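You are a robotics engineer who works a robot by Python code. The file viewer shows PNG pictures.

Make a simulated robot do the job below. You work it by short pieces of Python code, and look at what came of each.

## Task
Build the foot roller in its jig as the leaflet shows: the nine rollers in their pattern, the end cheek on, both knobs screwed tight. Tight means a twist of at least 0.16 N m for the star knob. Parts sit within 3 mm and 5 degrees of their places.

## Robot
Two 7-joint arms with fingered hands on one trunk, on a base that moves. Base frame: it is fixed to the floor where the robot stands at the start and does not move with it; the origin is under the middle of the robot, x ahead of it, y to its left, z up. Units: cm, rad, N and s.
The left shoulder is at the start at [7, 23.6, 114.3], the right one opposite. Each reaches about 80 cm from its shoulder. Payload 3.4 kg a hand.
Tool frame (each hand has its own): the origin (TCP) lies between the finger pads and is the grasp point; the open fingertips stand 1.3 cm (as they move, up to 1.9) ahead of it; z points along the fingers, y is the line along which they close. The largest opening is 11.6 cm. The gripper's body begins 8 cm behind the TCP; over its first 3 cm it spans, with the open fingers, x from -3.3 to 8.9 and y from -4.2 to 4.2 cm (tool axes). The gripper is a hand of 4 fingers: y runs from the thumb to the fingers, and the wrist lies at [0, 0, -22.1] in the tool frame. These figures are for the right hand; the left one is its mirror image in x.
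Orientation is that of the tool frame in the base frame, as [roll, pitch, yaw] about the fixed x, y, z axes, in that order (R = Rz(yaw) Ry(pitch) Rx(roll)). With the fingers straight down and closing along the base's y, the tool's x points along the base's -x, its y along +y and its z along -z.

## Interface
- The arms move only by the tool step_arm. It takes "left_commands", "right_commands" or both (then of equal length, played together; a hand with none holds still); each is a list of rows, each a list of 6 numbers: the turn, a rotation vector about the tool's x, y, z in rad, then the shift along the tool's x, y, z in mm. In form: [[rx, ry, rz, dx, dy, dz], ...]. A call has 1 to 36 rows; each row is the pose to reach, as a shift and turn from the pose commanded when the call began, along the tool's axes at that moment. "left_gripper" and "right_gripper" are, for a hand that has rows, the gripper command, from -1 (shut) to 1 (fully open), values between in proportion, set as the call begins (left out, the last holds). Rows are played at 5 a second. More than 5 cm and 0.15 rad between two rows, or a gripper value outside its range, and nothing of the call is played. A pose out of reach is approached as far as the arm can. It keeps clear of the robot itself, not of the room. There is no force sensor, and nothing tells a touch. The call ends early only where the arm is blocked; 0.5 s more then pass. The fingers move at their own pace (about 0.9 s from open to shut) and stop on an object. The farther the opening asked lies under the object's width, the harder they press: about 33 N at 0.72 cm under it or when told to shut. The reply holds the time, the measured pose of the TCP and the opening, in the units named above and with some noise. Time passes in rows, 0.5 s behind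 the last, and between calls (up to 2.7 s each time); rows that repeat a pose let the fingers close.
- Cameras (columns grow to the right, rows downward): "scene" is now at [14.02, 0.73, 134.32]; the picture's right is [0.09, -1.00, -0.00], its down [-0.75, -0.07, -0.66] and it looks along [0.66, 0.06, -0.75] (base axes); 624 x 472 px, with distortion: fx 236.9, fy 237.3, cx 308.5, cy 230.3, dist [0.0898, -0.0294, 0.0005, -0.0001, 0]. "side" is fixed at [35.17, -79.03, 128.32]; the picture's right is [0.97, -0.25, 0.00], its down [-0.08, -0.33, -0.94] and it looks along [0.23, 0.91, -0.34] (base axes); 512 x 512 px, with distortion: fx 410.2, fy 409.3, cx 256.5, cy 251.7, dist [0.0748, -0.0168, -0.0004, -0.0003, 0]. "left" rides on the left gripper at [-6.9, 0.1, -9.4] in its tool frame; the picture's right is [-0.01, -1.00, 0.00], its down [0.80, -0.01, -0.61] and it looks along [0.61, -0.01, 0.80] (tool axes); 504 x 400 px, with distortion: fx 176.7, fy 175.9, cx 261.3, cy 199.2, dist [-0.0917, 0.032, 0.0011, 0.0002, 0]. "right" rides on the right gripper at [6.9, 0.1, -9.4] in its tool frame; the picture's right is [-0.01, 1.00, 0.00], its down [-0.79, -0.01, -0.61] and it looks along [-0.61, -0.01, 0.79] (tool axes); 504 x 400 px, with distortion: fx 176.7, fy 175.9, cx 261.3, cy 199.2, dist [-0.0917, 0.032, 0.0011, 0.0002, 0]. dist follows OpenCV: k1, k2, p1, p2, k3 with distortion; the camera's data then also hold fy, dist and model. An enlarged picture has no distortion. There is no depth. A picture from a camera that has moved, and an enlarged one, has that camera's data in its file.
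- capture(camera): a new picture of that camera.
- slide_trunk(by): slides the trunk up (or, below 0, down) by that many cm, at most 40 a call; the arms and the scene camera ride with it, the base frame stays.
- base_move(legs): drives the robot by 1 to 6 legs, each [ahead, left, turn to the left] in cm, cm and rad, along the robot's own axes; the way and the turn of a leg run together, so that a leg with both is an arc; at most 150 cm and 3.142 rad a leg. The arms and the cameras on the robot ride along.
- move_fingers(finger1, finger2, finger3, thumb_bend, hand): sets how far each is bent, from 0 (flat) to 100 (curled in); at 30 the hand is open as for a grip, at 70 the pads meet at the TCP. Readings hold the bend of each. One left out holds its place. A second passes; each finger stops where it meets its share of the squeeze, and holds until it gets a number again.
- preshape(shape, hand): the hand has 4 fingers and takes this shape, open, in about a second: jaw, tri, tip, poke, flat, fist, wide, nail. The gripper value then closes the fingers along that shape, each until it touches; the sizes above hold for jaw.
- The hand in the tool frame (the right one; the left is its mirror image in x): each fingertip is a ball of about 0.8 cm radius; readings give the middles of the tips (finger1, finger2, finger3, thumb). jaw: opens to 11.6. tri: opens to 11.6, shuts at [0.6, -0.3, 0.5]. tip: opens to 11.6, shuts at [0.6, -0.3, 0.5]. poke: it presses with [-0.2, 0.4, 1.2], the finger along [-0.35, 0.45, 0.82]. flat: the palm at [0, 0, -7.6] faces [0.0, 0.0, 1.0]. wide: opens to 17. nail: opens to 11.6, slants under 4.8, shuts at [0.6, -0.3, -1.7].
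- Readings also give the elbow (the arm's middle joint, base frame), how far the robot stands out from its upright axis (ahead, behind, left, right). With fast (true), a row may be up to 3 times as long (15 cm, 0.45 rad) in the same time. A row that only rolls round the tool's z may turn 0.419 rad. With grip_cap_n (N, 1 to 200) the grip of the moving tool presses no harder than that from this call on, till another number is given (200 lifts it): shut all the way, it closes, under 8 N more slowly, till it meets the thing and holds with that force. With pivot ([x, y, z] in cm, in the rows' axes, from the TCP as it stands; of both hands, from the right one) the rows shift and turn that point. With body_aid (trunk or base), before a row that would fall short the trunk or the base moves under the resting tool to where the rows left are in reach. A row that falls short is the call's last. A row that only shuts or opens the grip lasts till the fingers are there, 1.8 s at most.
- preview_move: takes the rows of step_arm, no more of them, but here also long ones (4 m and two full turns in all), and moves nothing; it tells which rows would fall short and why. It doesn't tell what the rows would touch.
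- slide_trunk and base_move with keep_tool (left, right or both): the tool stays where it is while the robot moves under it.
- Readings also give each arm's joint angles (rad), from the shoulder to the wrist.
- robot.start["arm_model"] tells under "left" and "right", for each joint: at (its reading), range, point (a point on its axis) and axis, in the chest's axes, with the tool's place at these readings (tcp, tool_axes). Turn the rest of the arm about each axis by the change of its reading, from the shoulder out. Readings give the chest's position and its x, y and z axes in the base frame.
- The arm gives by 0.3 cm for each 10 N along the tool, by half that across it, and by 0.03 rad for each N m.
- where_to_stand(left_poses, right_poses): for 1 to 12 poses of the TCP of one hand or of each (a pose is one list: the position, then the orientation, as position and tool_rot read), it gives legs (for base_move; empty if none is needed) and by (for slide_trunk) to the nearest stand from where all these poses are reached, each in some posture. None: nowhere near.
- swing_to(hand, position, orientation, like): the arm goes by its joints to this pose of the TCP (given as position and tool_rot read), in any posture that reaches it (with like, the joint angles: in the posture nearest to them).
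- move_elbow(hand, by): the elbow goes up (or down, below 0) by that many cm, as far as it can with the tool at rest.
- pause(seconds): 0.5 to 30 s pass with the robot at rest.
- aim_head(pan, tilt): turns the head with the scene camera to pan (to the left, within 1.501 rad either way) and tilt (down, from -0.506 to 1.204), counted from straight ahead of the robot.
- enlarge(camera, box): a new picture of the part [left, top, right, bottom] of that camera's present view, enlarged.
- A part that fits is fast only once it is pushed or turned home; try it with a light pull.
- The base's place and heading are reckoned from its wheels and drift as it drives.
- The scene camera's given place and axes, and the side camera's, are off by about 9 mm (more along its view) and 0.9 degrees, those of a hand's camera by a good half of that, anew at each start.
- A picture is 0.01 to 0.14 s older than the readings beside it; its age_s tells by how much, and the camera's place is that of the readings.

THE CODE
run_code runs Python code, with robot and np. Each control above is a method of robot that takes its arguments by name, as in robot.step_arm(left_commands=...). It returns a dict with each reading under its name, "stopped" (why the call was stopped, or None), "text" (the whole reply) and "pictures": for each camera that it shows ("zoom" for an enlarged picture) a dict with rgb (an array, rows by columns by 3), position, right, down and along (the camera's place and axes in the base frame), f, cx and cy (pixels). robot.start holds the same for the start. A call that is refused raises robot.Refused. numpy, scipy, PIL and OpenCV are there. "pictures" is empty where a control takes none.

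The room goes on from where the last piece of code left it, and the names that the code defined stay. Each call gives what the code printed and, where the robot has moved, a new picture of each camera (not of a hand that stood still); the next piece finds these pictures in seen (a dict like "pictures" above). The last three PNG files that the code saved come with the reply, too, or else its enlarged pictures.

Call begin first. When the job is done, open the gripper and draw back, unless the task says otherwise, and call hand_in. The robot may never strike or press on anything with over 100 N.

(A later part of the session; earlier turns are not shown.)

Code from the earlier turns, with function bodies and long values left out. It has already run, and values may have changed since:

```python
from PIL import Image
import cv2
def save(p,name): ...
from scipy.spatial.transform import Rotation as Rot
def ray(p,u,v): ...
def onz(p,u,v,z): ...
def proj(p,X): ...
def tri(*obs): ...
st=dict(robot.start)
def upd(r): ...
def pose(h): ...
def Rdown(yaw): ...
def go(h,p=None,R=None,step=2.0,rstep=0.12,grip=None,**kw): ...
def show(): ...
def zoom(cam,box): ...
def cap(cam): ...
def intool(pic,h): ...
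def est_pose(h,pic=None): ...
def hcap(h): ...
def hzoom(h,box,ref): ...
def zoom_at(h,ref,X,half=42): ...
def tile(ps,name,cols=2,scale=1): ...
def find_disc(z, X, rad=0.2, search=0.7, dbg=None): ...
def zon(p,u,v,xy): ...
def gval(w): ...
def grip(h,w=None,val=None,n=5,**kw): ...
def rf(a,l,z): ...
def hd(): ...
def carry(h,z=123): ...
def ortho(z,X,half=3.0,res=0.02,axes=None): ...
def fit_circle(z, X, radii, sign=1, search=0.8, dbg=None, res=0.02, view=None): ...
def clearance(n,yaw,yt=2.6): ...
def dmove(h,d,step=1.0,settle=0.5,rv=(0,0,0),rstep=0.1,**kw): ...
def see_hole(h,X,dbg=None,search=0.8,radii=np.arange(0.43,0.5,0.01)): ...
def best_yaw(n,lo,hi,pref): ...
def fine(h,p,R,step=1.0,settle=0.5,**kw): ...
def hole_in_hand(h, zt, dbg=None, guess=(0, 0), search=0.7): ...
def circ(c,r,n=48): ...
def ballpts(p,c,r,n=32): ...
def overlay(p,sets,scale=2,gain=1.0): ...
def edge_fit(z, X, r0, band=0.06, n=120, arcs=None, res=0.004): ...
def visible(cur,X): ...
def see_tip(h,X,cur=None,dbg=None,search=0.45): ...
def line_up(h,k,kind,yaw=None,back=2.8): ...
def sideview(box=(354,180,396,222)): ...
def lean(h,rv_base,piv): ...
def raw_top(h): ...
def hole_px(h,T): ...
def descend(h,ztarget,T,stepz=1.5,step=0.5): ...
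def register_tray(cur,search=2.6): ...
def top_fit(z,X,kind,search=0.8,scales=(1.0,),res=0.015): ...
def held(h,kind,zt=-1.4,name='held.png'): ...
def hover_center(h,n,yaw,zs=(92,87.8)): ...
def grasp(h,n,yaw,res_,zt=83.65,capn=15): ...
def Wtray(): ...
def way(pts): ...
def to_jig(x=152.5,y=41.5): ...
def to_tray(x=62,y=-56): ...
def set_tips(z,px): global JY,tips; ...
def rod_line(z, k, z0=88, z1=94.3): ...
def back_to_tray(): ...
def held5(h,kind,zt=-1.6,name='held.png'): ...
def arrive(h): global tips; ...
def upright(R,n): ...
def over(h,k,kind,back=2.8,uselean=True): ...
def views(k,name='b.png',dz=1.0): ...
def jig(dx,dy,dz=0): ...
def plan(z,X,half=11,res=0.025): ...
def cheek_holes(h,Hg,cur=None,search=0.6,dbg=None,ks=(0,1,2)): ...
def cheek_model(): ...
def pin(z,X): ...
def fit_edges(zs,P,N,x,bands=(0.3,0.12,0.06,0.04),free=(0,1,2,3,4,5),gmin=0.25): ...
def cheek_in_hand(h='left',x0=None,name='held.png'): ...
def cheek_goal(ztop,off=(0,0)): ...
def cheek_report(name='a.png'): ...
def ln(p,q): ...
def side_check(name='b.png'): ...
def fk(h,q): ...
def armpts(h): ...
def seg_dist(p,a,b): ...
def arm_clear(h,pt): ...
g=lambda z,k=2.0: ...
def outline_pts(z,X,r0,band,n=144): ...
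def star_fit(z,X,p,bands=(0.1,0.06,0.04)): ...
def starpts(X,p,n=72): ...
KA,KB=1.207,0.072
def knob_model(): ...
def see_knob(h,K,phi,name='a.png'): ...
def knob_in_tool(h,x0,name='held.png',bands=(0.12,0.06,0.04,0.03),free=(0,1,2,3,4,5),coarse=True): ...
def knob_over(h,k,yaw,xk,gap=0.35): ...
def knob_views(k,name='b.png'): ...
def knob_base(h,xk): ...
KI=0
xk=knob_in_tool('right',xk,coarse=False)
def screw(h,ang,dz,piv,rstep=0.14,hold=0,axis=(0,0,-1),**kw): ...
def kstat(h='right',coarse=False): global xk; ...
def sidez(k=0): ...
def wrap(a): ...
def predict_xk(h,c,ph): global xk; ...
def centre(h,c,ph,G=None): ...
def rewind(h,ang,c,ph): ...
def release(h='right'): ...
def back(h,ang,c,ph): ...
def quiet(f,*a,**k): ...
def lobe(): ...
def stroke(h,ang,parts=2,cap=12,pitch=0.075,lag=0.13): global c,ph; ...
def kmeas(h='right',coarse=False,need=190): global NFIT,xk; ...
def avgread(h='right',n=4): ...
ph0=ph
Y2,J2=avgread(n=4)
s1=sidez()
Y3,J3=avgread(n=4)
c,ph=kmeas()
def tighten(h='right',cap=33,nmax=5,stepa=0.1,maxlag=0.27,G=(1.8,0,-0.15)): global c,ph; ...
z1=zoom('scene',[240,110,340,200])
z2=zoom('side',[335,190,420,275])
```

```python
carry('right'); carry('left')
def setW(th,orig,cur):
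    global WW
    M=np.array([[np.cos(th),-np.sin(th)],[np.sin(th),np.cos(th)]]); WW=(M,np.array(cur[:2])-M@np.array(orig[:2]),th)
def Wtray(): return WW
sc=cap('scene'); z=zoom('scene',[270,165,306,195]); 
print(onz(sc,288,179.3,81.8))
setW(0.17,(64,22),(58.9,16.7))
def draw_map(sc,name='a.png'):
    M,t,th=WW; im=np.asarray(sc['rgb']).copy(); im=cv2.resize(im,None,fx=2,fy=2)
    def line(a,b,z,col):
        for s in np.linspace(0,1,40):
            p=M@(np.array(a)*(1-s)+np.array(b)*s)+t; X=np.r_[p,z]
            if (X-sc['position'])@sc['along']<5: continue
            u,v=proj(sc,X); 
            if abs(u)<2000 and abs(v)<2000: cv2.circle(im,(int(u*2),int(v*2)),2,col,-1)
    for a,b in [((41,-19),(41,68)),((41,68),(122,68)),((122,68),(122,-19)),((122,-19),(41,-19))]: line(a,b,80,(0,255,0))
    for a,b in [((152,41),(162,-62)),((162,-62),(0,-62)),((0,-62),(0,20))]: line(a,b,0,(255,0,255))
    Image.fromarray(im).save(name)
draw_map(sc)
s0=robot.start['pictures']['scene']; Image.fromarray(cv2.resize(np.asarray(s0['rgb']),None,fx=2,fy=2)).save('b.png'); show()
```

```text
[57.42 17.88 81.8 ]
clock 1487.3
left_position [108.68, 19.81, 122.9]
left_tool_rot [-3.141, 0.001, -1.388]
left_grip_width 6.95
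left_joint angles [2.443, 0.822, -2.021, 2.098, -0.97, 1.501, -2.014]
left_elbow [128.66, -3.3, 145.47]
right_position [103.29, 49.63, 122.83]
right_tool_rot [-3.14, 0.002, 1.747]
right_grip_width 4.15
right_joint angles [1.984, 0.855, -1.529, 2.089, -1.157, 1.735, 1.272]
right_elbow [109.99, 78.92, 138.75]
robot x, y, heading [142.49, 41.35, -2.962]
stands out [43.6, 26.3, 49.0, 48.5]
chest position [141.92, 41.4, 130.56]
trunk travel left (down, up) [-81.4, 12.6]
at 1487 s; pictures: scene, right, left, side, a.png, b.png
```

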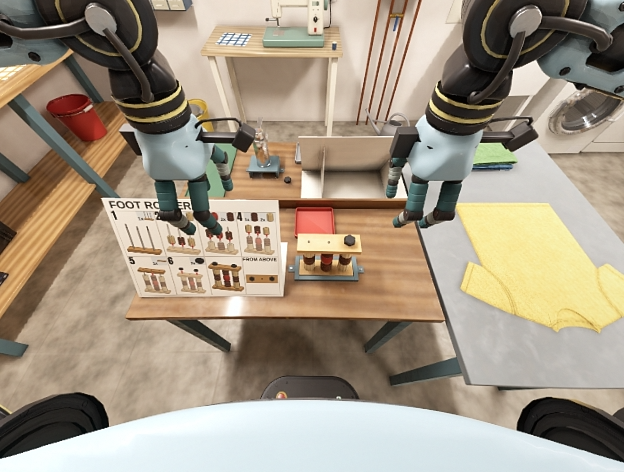

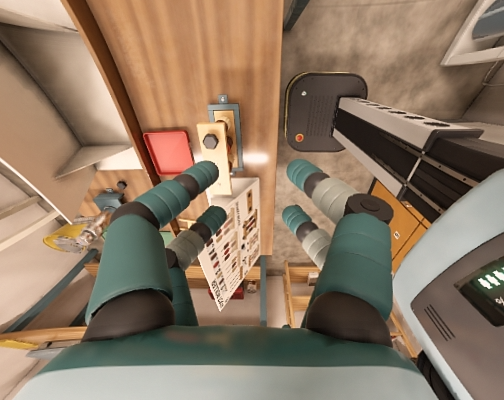

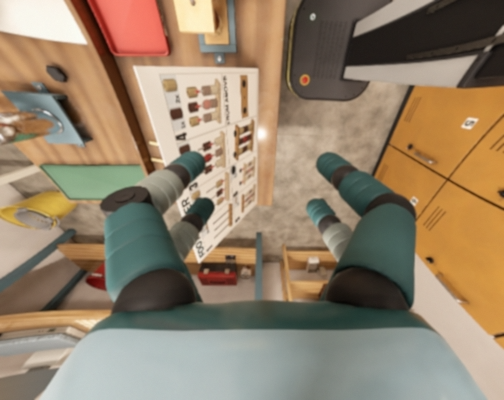

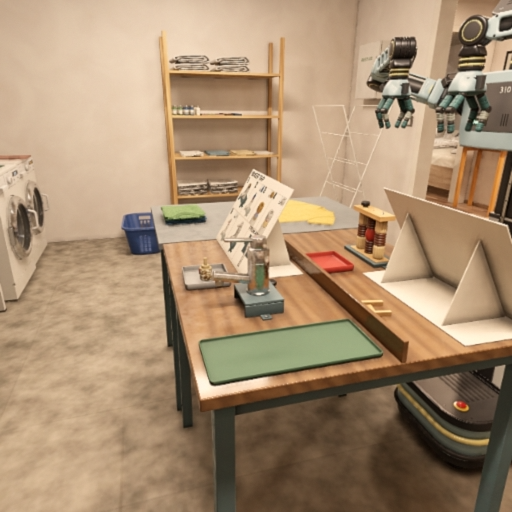

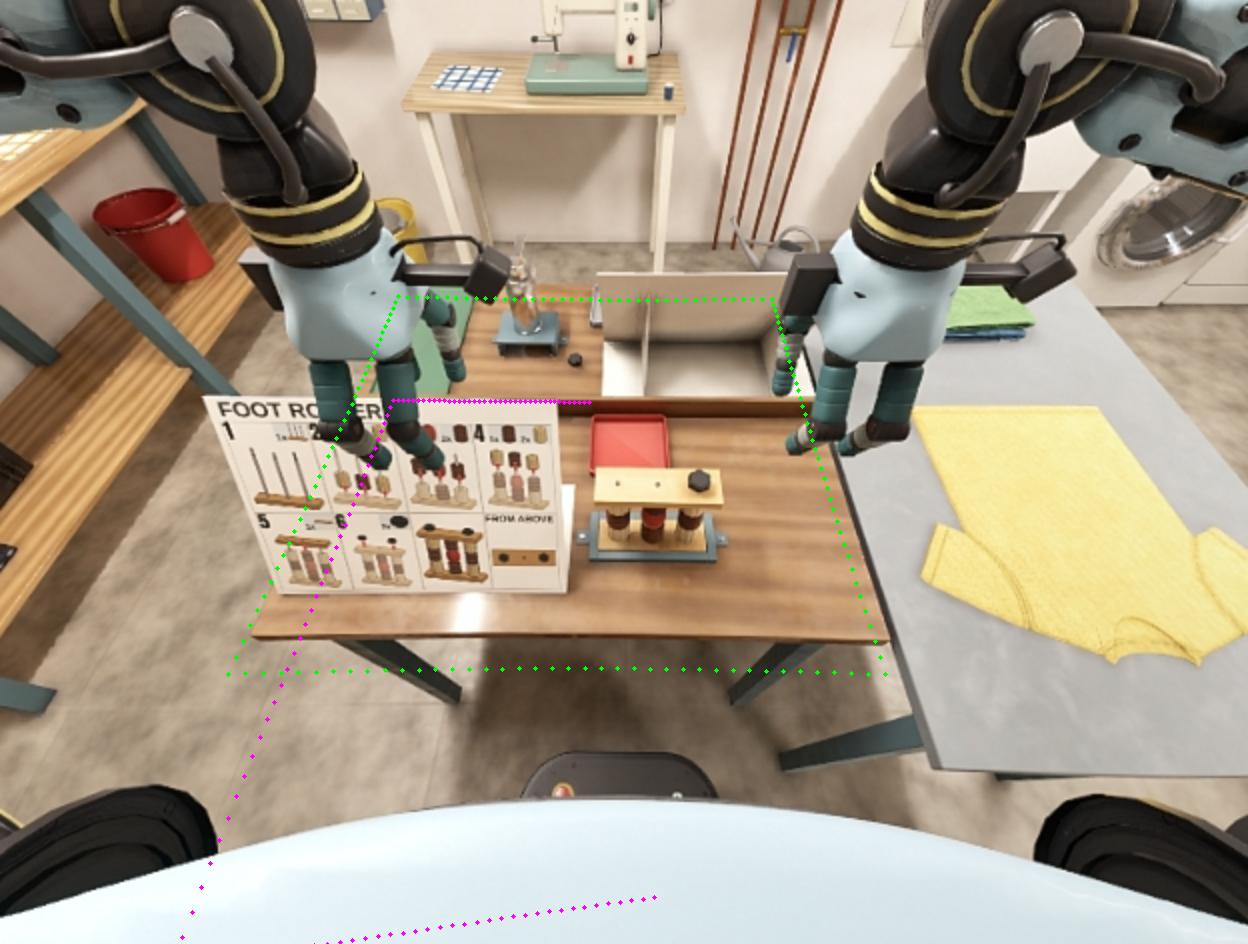

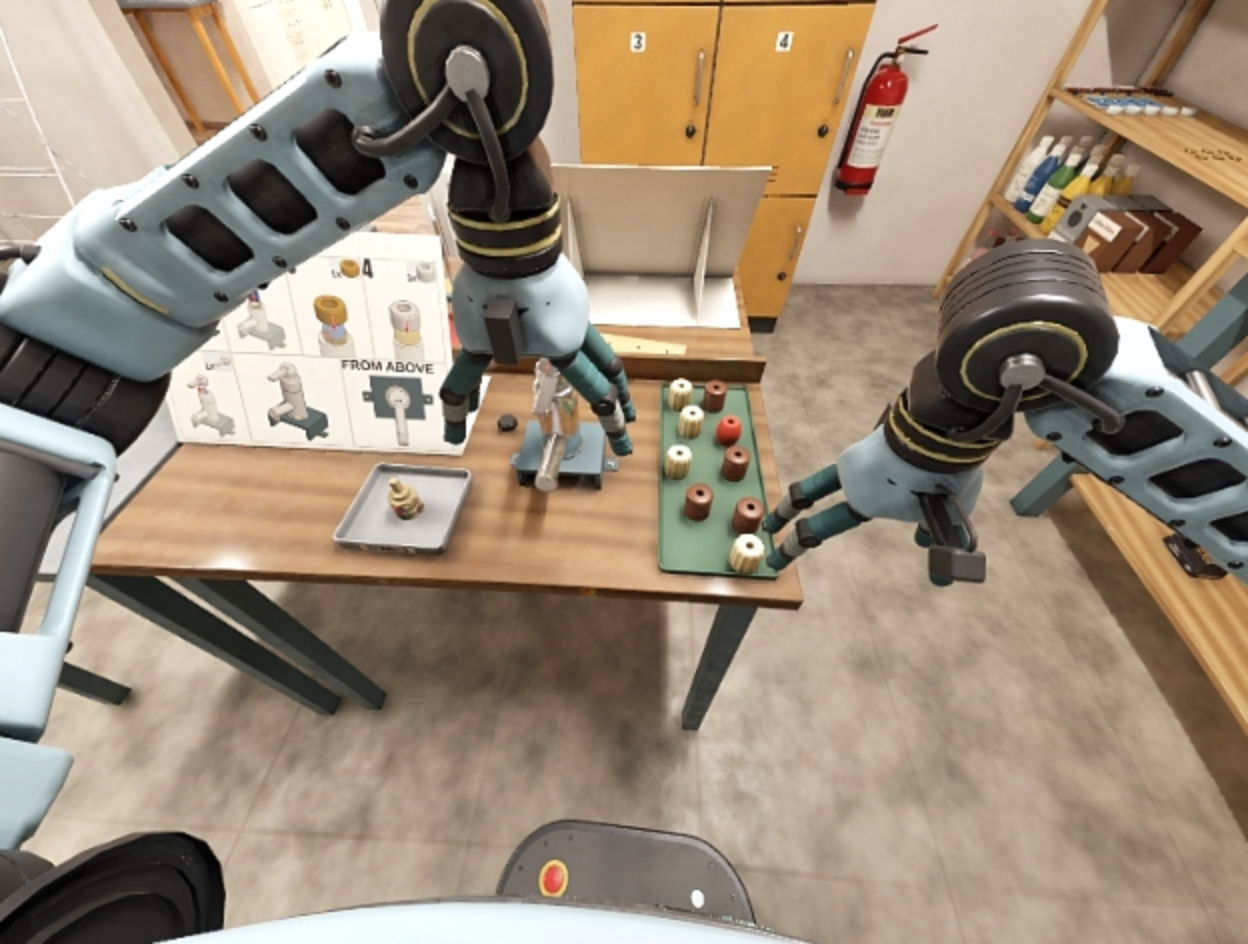

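```python
setW(0.17,(64,22),(56.5,16.5))
r=way([(162,-62,np.pi),(100,-62,np.pi),(100,-62,np.pi/2),(40,-62,np.pi/2)])
draw_map(cap('scene'))
```

```text
[47.42, -70.17, 1.745]
at 1506 s; pictures: scene, right, left, side, a.png
```

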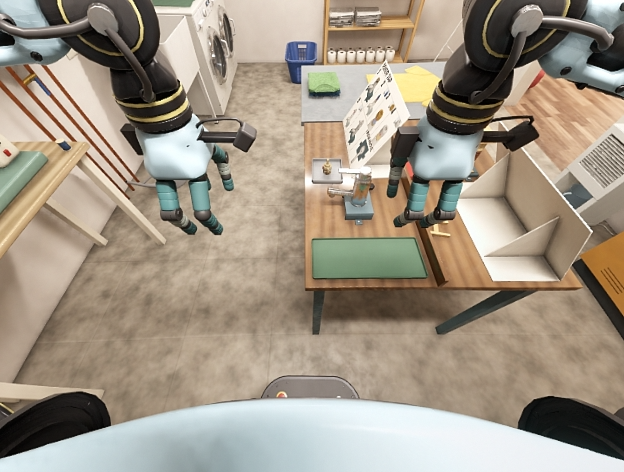

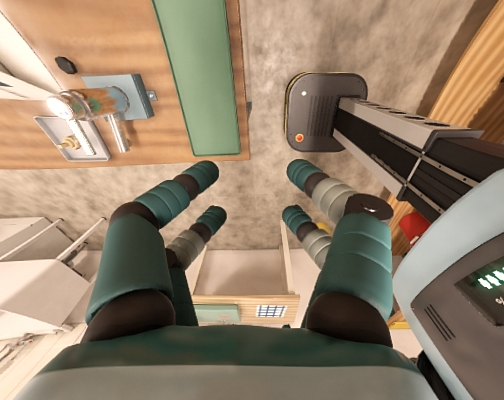

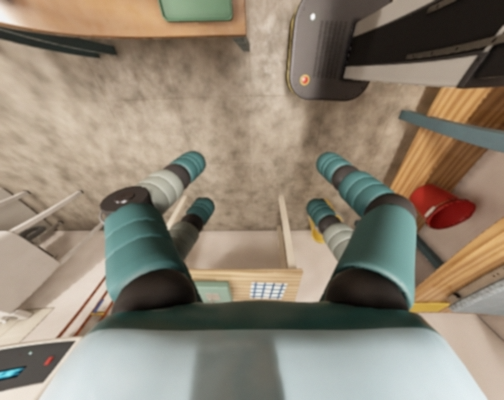

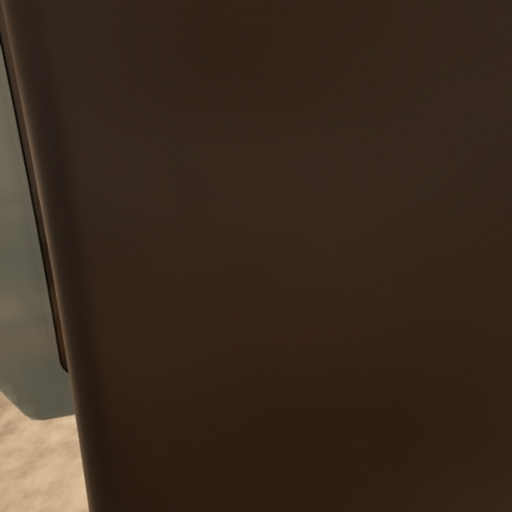

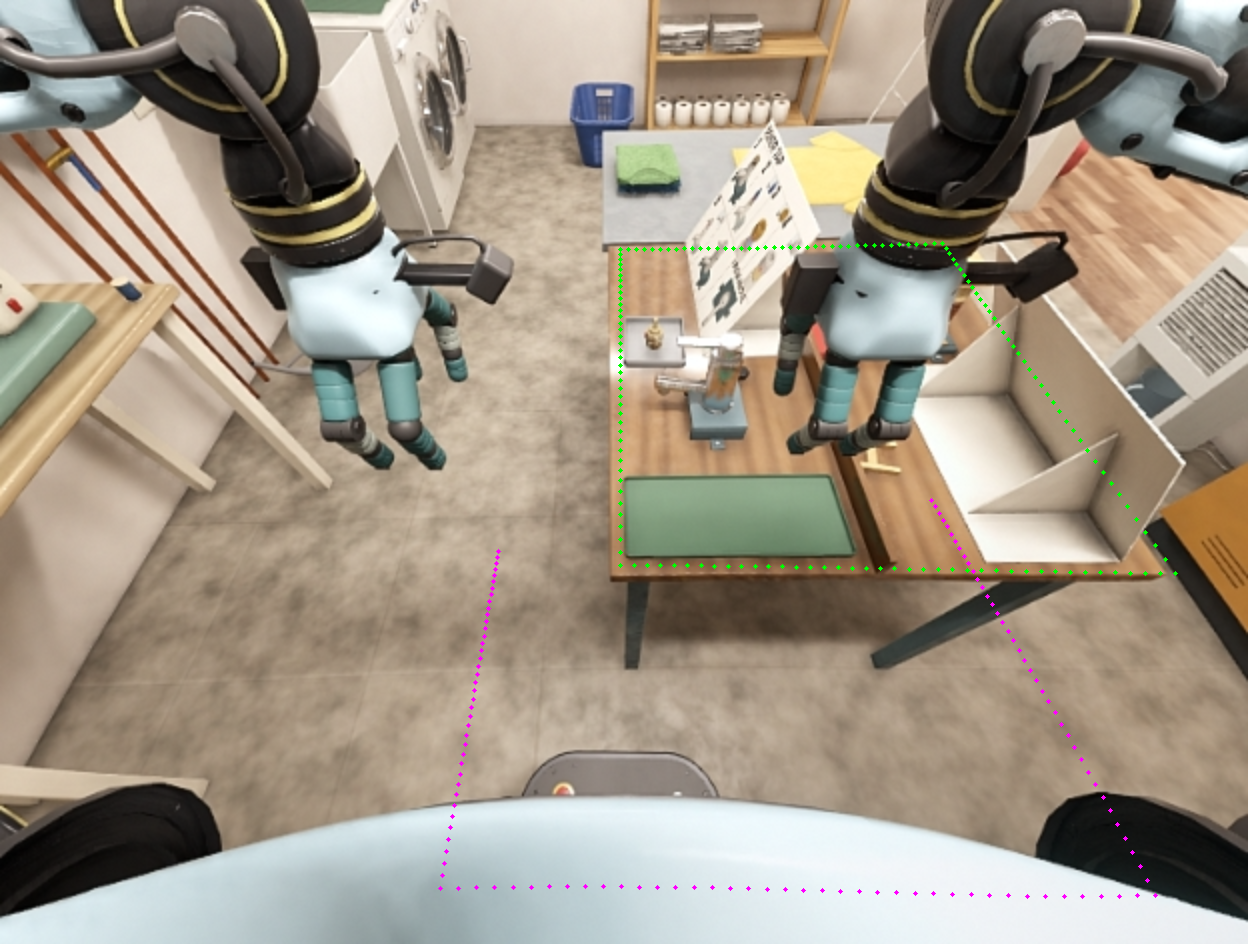

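```python
sc=cap('scene'); M,t,th=WW
def orig(X): return M.T@(np.array(X[:2])-t)
for nm,u,v,z in [('sew leg far',165,243,0),('sew leg near',104,393,0),('sew back leg',106,245,0),('table corner',305.5,288,80),('table leg',316,334,0),('table far',304.5,122,80)]:
    print(nm,orig(onz(sc,u,v,z)))
for z in (70,80,90,100): print(z,orig(onz(sc,89,144,z)))
```

```text
sew leg far [-64.43  46.36]
sew leg near [-62.01 -42.09]
sew back leg [-104.05   44.81]
table corner [ 39.49 -20.7 ]
table leg [ 44.71 -16.38]
table far [38.05 70.38]
70 [-73.83  62.82]
80 [-59.5   48.85]
90 [-45.16  34.88]
100 [-30.83  20.91]
at 1506 s; pictures: none, as the robot has not moved
```

```python
r=way([(0,-60,np.pi/2),(0,-60,0),(0,34,0)])
sc=cap('scene'); draw_map(sc); show()
```

```text
[-9.08, 16.44, 0.17]
clock 1518.4
left_position [24.87, 37.67, 122.9]
left_tool_rot [-3.139, 0.001, 1.747]
left_grip_width 6.95
left_joint angles [2.443, 0.822, -2.021, 2.098, -0.97, 1.501, -2.014]
left_elbow [4.8, 60.99, 145.64]
right_position [30.08, 7.93, 122.79]
right_tool_rot [-3.141, 0.003, -1.397]
right_grip_width 4.15
right_joint angles [1.984, 0.855, -1.529, 2.089, -1.157, 1.735, 1.272]
right_elbow [23.44, -21.24, 138.9]
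robot x, y, heading [-9.08, 16.44, 0.17]
stands out [43.6, 26.3, 48.9, 48.7]
chest position [-8.42, 16.27, 130.71]
trunk travel left (down, up) [-81.4, 12.6]
at 1518 s; pictures: scene, right, left, side, a.png
```

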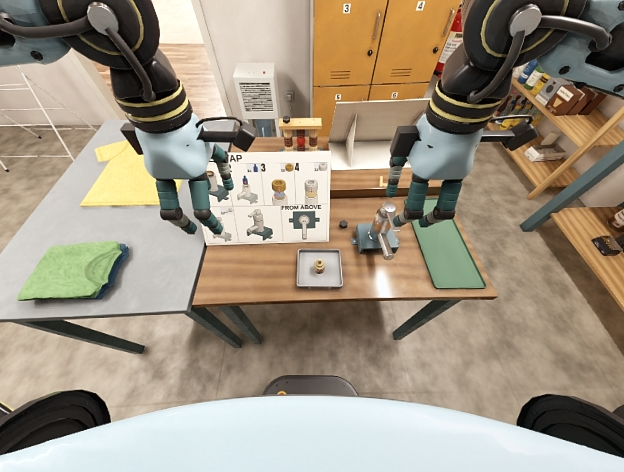

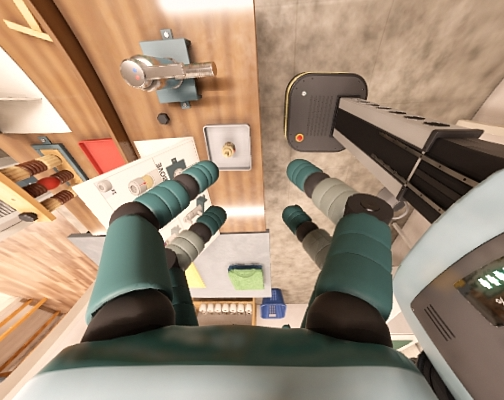

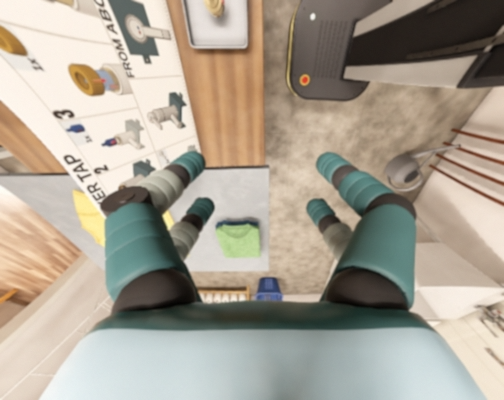

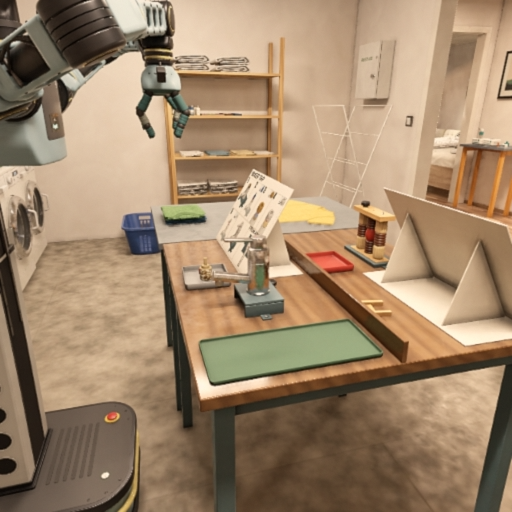

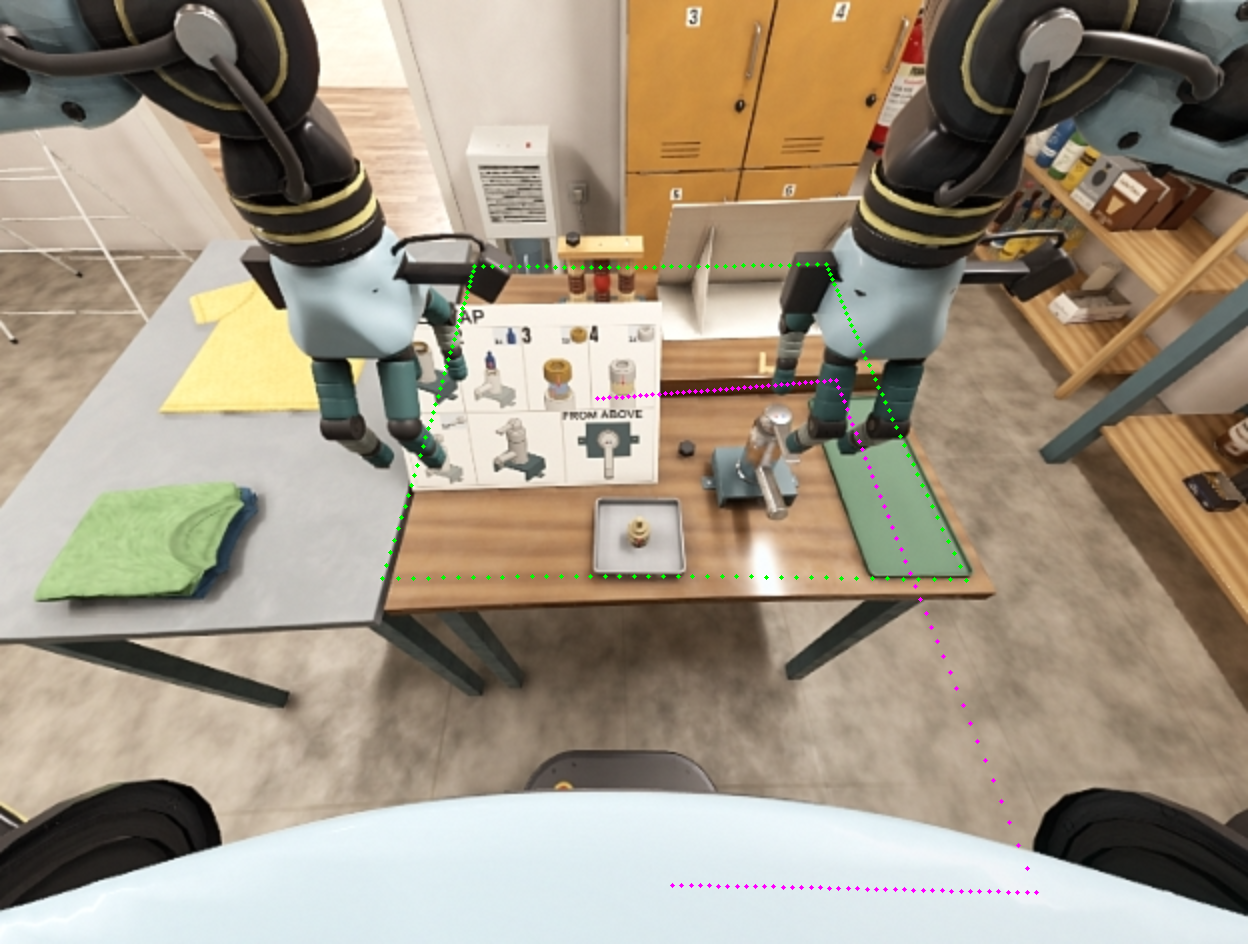

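```python
sc=cap('scene'); zs=zoom('scene',[305,145,425,270]); hr=hcap('right'); zr=hzoom('right',[55,20,235,200],hr)
save(zs,'a.png') if False else None
Image.fromarray(cv2.resize(g(zs,1.1).astype(np.uint8),None,fx=2,fy=2)).save('a.png'); Image.fromarray(cv2.resize(g(zr,1.1).astype(np.uint8),None,fx=2,fy=2)).save('b.png'); print(np.asarray(zs['rgb']).shape,np.asarray(zr['rgb']).shape)
```

```text
(471, 624, 3) (396, 504, 3)
at 1518 s; pictures: a.png, b.png
```

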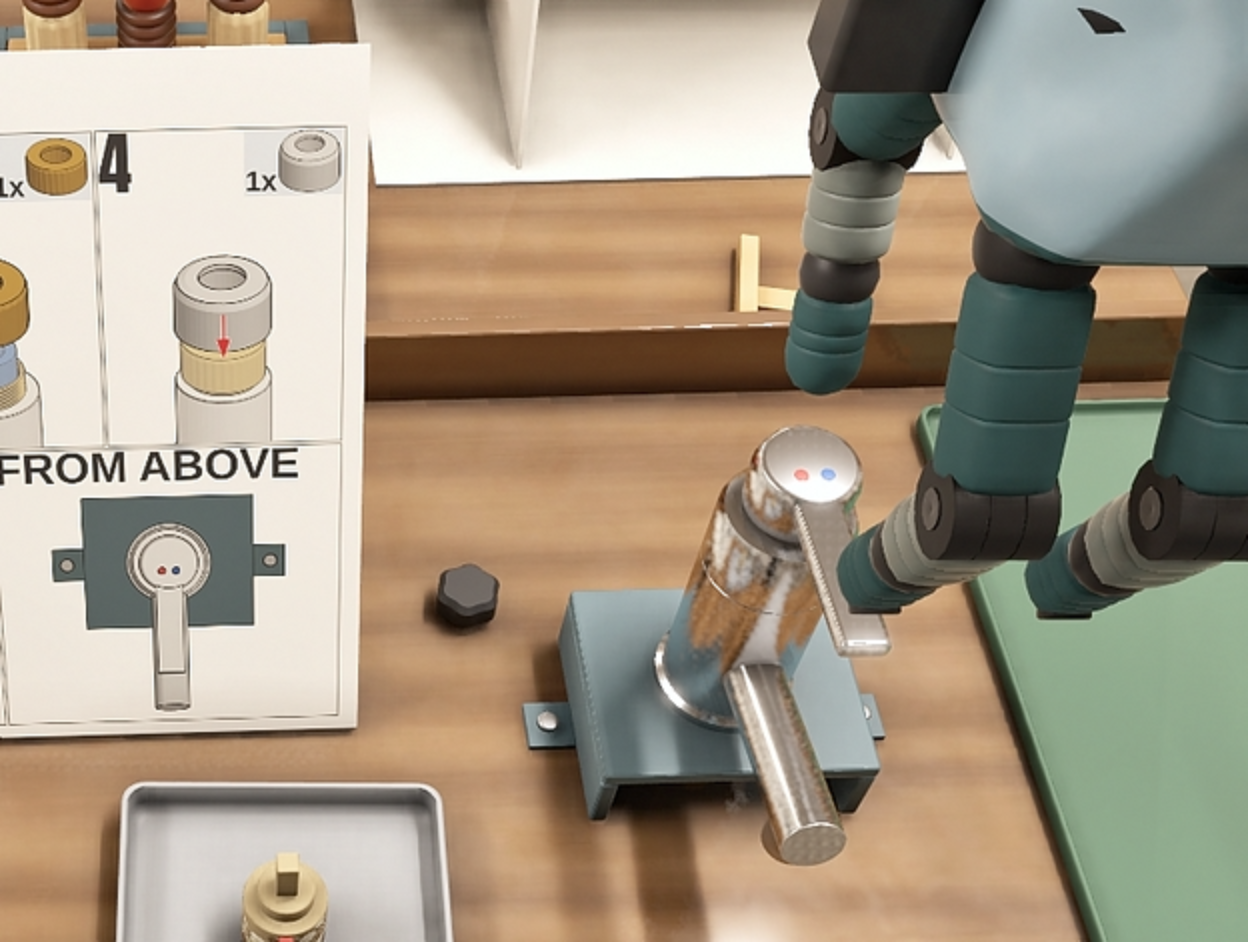

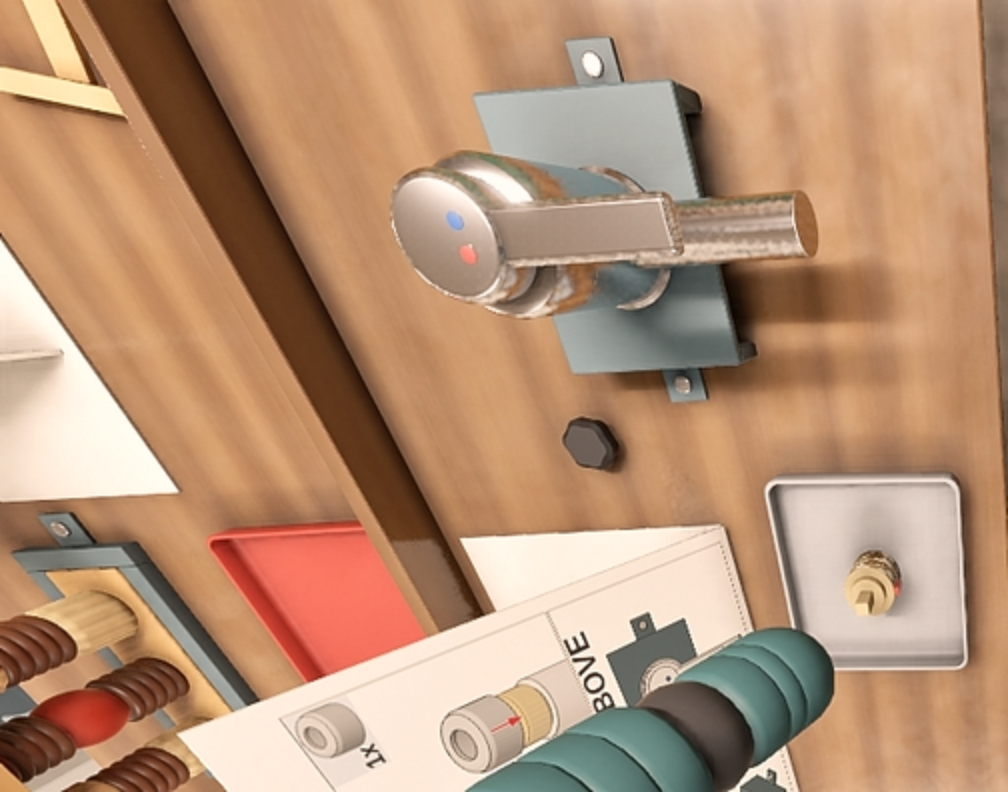

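```python
PT={}
for nm,(a,b) in dict(knob=((468,588),(587,443)),leaf_top=((370,44),(178,733)),leaf_foot=((357,727),(721,525)),red=((801,475),(468,254)),blue=((828,475),(455,219)),stand_bl=((573,592),(574,373)),stand_fl=((603,781),(740,365)),screw=((547,719),(682,384)),lever=((865,650),(674,222))).items():
    X,e=tri((zs,a[0]/2,a[1]/2),(zr,b[0]/2,b[1]/2)); PT[nm]=X; print(nm,X,e)
K2=onz(zr,587/2,443/2,81.85); print(K2,onz(zs,234,294,81.85))
tdir=PT['leaf_top'][:2]-PT['leaf_foot'][:2]; print(np.arctan2(tdir[1],tdir[0]))
a=onz(zr,721/2,525/2,80.1); b=onz(zr,461/2,538/2,80.1); print(a,b,np.arctan2(*(b-a)[1::-1]))
TH=np.arctan2(*(b-a)[1::-1]); Mt=np.array([[np.cos(TH),np.sin(TH),0],[-np.sin(TH),np.cos(TH),0],[0,0,1]])
for k,X in PT.items(): print(k,(Mt@(X-PT['knob'])).round(1))
```

```text
knob [54.77 14.76 84.72] [0.3, 0.3]
leaf_top [ 61.53  21.88 107.88] [0.24, 0.24]
leaf_foot [47.41 18.87 83.51] [0.2, 0.2]
red [ 49.7    4.35 100.53] [0.17, 0.17]
blue [ 49.87   3.39 100.53] [0.17, 0.17]
stand_bl [53.47 10.43 87.21] [0.22, 0.22]
stand_fl [44.6   8.67 86.53] [0.14, 0.14]
screw [48.96 10.73 83.85] [0.24, 0.24]
lever [ 42.44   2.3  100.32] [0.17, 0.17]
[55.94 15.39 81.85] [57.32 14.76 81.85]
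0.20962912248398174
[48.42 19.98 80.1 ] [66.98 23.91 80.1 ] 0.20853502736466498
knob [0. 0. 0.]
leaf_top [ 8.1  5.6 23.2]
leaf_foot [-6.3  5.5 -1.2]
red [-7.1 -9.1 15.8]
blue [ -7.2 -10.1  15.8]
stand_bl [-2.2 -4.   2.5]
stand_fl [-11.2  -3.9   1.8]
screw [-6.5 -2.7 -0.9]
lever [-14.6  -9.6  15.6]
at 1518 s; pictures: none, as the robot has not moved
```

```python
x,y,t0=st['robot x, y, heading']; Mr=np.array([[np.cos(t0),np.sin(t0)],[-np.sin(t0),np.cos(t0)]])
for nm,u,v in [('legL',258,342),('legL2',238,346),('legR',397,338),('basefront',311,375.5)]:
    print(nm,Mr@(onz(sc,u,v,0 if nm!='basefront' else 25)[:2]-[x,y]))
r=upd(robot.base_move(legs=[[14.0,0.5,0.03]])); print(st['robot x, y, heading'])
def tab(dx,dy,dz=0): return Mt.T@np.array([dx,dy,dz],float)
def Rlean(yaw,a): return Rdown(yaw)@Rot.from_rotvec([0,-a,0]).as_matrix()
print(Mt@Rlean(TH-np.pi/2,0.12))
r=go('right',K2+tab(-4,-0.5,31),Rdown(TH-np.pi/2),step=2.5); show()
```

```text
legL [42.06 28.65]
legL2 [40.22 39.63]
legR [ 44.39 -51.13]
basefront [23.97 -1.35]
[4.93, 19.18, 0.199]
[[-0.   -1.   -0.  ]
 [-0.99  0.    0.12]
 [-0.12  0.   -0.99]]
clock 1523.2
left_position [37.9, 42.06, 122.99]
left_tool_rot [-3.14, 0.001, 1.778]
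left_grip_width 6.95
left_joint angles [2.443, 0.822, -2.021, 2.1, -0.97, 1.501, -2.012]
left_elbow [17.35, 64.67, 145.63]
right_position [52.32, 14.2, 112.88]
right_tool_rot [3.14, -0.001, -1.36]
right_grip_width 4.15
right_joint angles [1.768, 0.75, -1.667, 1.85, -1.424, 1.567, 1.08]
right_elbow [41.03, -13.89, 134.76]
robot x, y, heading [4.93, 19.18, 0.199]
stands out [51.7, 26.3, 49.0, 46.6]
chest position [5.31, 19.6, 130.65]
trunk travel left (down, up) [-81.4, 12.6]
at 1523 s; pictures: scene, right, left, side
```

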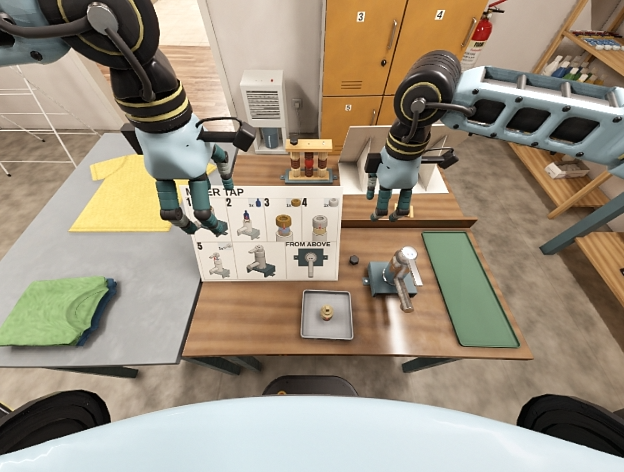

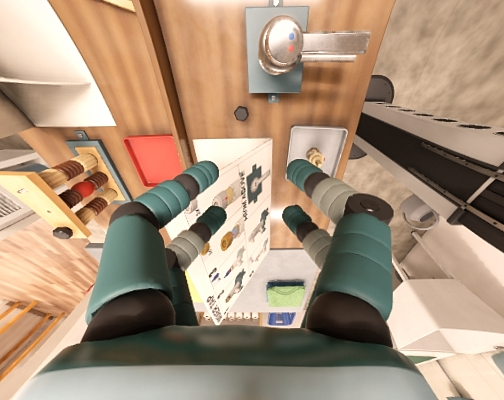

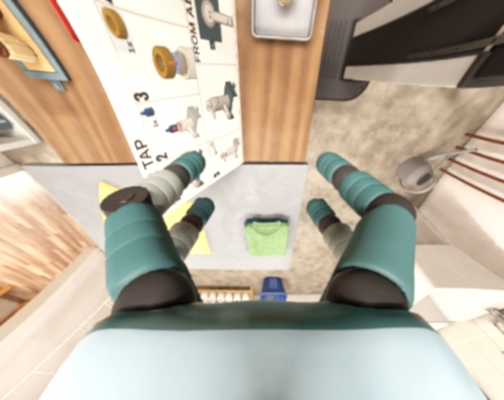

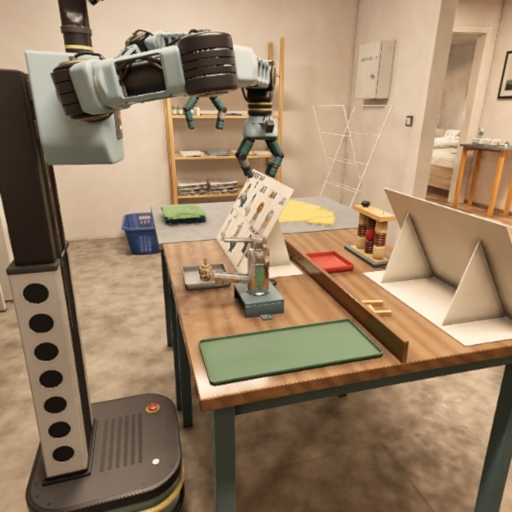

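```python
h1=hcap('right'); z1=hzoom('right',[190,10,350,150],h1); zs=zoom('side',[220,60,300,190]); P1,R1=h1['tool']
r=go('right',K2+tab(5,-5,27),Rdown(TH-np.pi/2),step=2.5); upd(robot.pause(seconds=0.5))
h2=hcap('right'); Image.fromarray(cv2.resize(np.asarray(h2['rgb']),None,fx=2,fy=2)).save('c.png')
Image.fromarray(cv2.resize(g(z1,1.1).astype(np.uint8),None,fx=2,fy=2)).save('a.png'); Image.fromarray(cv2.resize(g(zs,1.1).astype(np.uint8),None,fx=2,fy=2)).save('b.png')
```

```text
at 1525 s; pictures: scene, right, side, c.png, a.png, b.png
```

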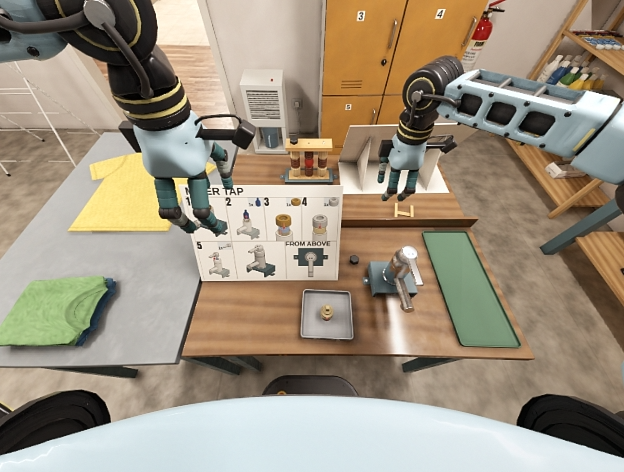

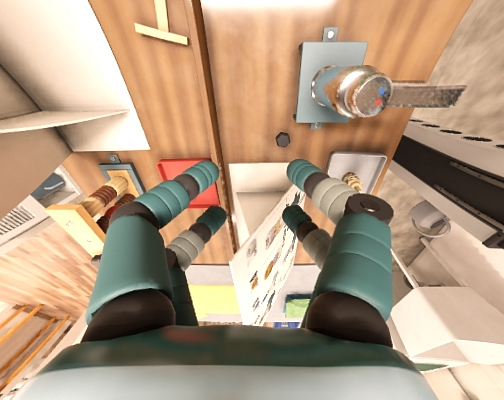

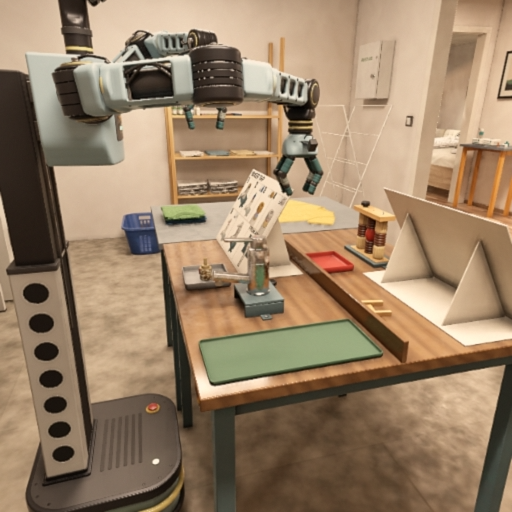

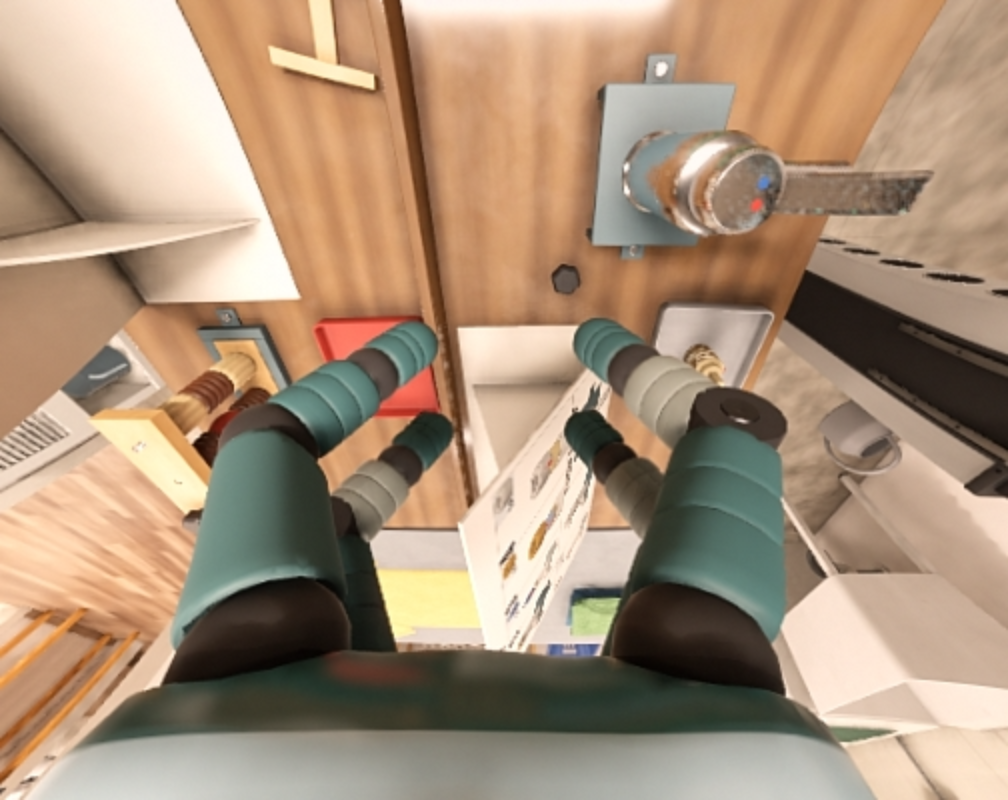

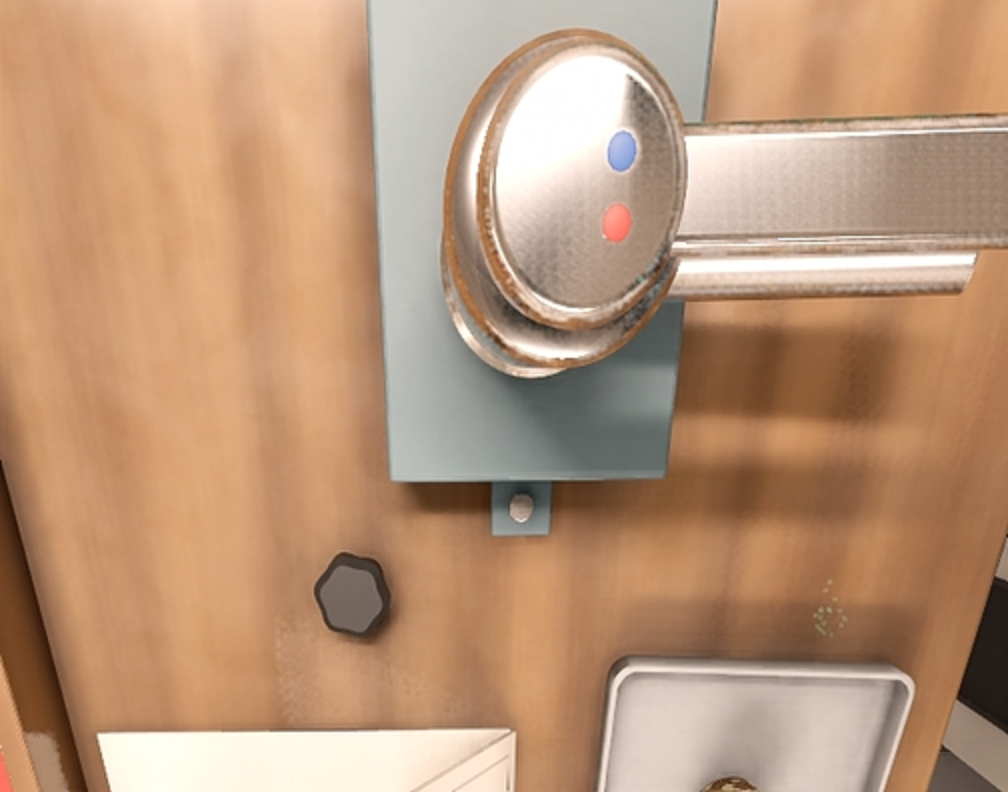

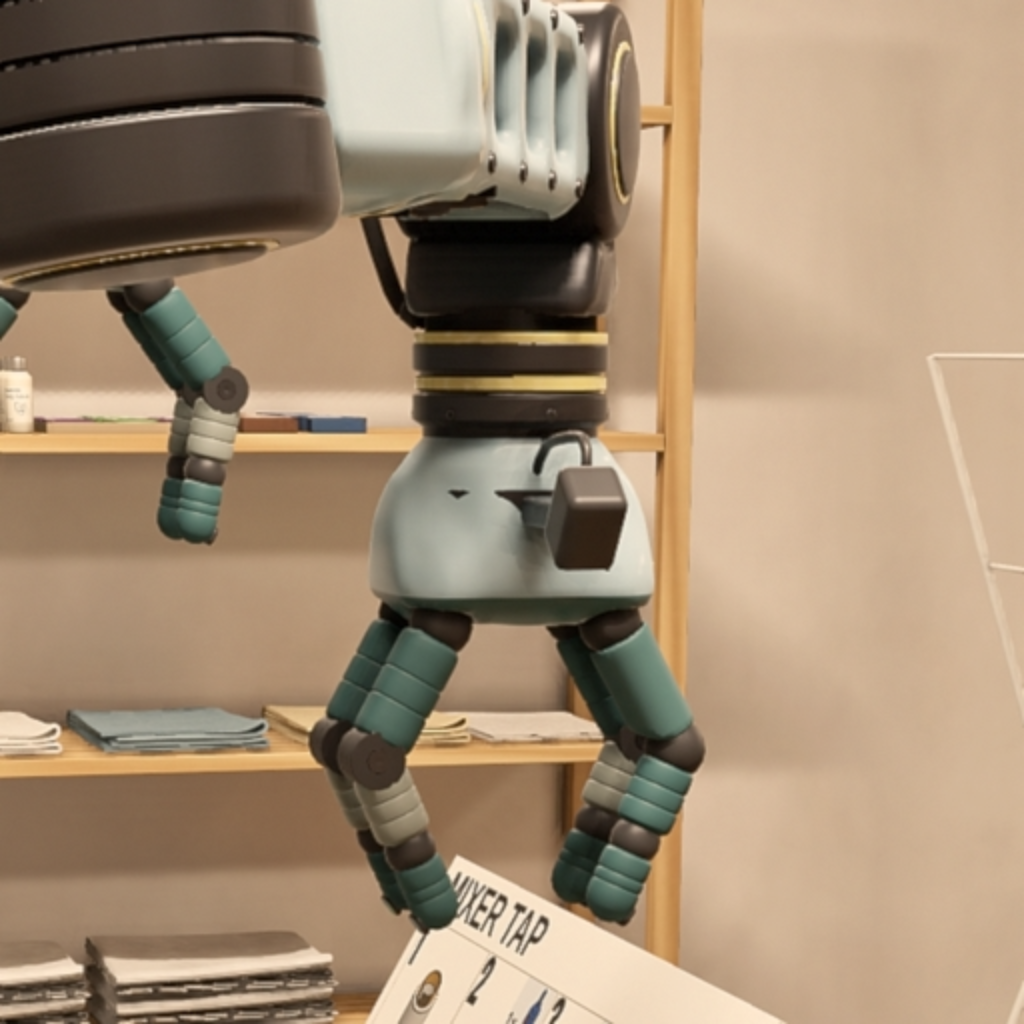

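```python
PT={}
for nm,(a,b) in dict(knob=((352,596),(566,279)),red=((616,222),(757,205)),blue=((622,150),(764,183)),stand_bl=((392,480),(593,245)),screw=((521,507),(632,251)),base_c=((98,733),(458,327))).items():
    X,e=tri((z1,a[0]/2,a[1]/2),(h2,b[0]/2,b[1]/2)); PT[nm]=X; print(nm,X,e)
K2=onz(z1,176,298,81.85); print(K2)
a=onz(z1,514/2,730/2,80.2); b=onz(z1,98/2,733/2,80.2); TH=np.arctan2(*(b-a)[1::-1]); print(TH); Mt=np.array([[np.cos(TH),np.sin(TH),0],[-np.sin(TH),np.cos(TH),0],[0,0,1]])
print('leaf foot',Mt@(a-K2),'base corner',Mt@(b-K2))
o,d=ray(h2,459/2,523/2); n=Mt[1]; s=((a-o)@n)/(d@n); LT=o+s*d; print('leaf top',Mt@(LT-K2),LT)
for k,X in PT.items(): print(k,(Mt@(X-K2)).round(1))
best=None
for phi in np.arange(0,np.pi/3,0.15):
    zk=zoom_at('right',h2,K2,half=42)
    try:
        Xf,pf,n=star_fit(zk,onz(h2,283,139.5,81.6),[KA,KB,phi],bands=(0.2,0.1,0.05))
        print(Xf,pf.round(3),n,'phase rel table %.3f'%((pf[2]-TH)%(np.pi/3)))
    except Exception as e: print(e)
Image.fromarray(overlay(zk,[starpts(Xf,pf)],scale=2,gain=1.3)).save('a.png')
```

```text
knob [55.92 15.53 81.22] [0.08, 0.08]
red [50.57  4.49 98.73] [0.02, 0.02]
blue [50.76  3.51 98.69] [0.01, 0.01]
stand_bl [54.82 10.96 84.14] [0.0, 0.0]
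screw [49.83 11.28 80.57] [0.07, 0.07]
base_c [66.66 23.67 80.5 ] [0.05, 0.05]
[55.9  15.48 81.85]
0.20472097051418278
leaf foot [-6.84  5.98 -1.65] base corner [12.36  5.98 -1.65]
leaf top [ 8.31  5.98 24.56] [ 62.82  23.02 106.41]
knob [ 0.   0.  -0.6]
red [-7.5 -9.7 16.9]
blue [ -7.5 -10.7  16.8]
stand_bl [-2.  -4.2  2.3]
screw [-6.8 -2.9 -1.3]
base_c [12.2  5.8 -1.4]
[56.02 15.34 81.6 ] [1.26 0.08 0.  ] 65 phase rel table 0.847
[56.04 15.31 81.6 ] [ 1.23  0.07 -0.  ] 69 phase rel table 0.842
[55.89 15.41 81.6 ] [1.23 0.13 0.35] 49 phase rel table 0.149
[55.91 15.42 81.6 ] [1.22 0.13 0.42] 57 phase rel table 0.216
[55.94 15.48 81.6 ] [1.27 0.12 0.54] 45 phase rel table 0.330
[56.05 15.29 81.6 ] [1.22 0.06 1.04] 70 phase rel table 0.832
[56.03 15.33 81.6 ] [1.25 0.08 1.03] 62 phase rel table 0.822
at 1525 s; pictures: a.png
```

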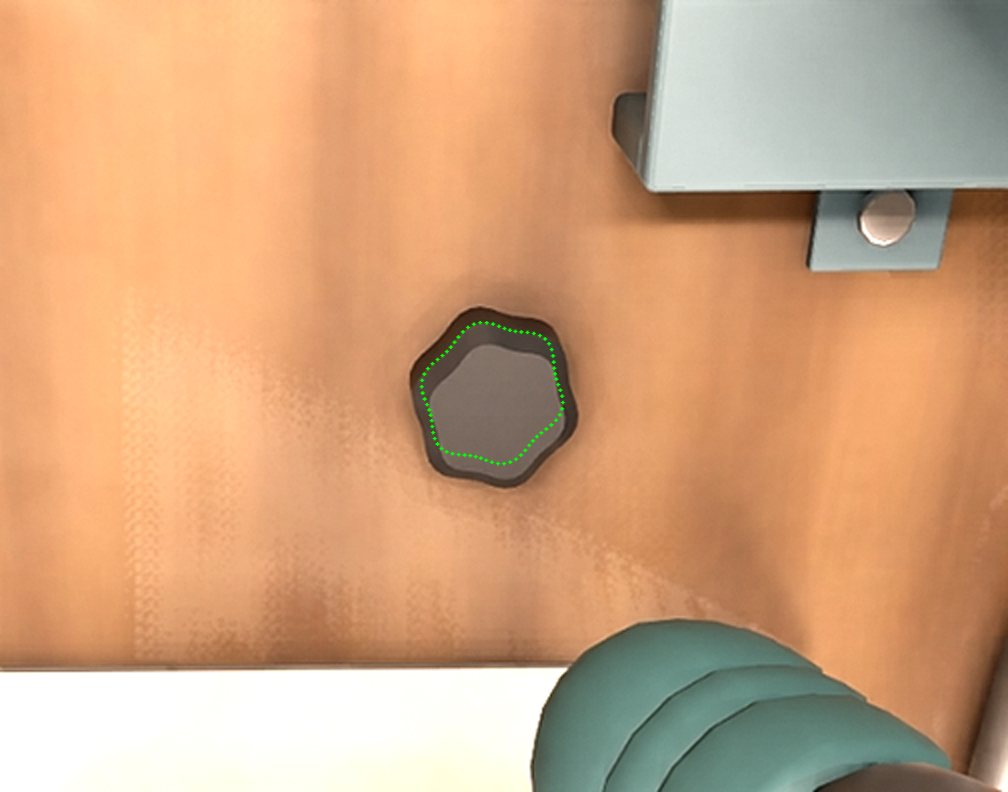

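```python
YK=TH-1.255; RK=Rlean(YK,0.14); GP=np.array([1.78,0,-0.15]); TAP=K2+tab(-6.8,-10.2,17.5)
def pk(off): return K2-RK@(GP+[0,0,off])
r=go('right',pk(26),RK,step=2); print(arm_clear('right',TAP),arm_clear('right',LT))
r=go('right',pk(17),RK,step=2); print(arm_clear('right',TAP),arm_clear('right',LT))
r=go('right',pk(10),RK,step=1.5); upd(robot.pause(seconds=0.5)); print(arm_clear('right',TAP),arm_clear('right',LT)); print(armpts('right')[0][[0,3,5]])
KC=K2.copy(); predict_xk('right',K2,YK)
try: c,ph=kmeas(need=170)
except Exception as e: print(e)
zs=zoom('scene',[300,170,460,320]); Image.fromarray(g(zs,1.1).astype(np.uint8)).save('b.png')
```

```text
13.9 11.2
11.8 10.9
11.9 10.9
[[ 15.11   4.39 130.41]
 [ 41.94 -10.8  124.81]
 [ 56.96  13.33 113.81]]
knob [1.93 0.04 9.85] lobe 0.011 n 236 top [56.01 15.52 81.8 ] yaw -1.061 axis [-0.  0. -1.] toolz 91.82 j7 0.55
at 1530 s; pictures: scene, right, side, held.png, b.png
```

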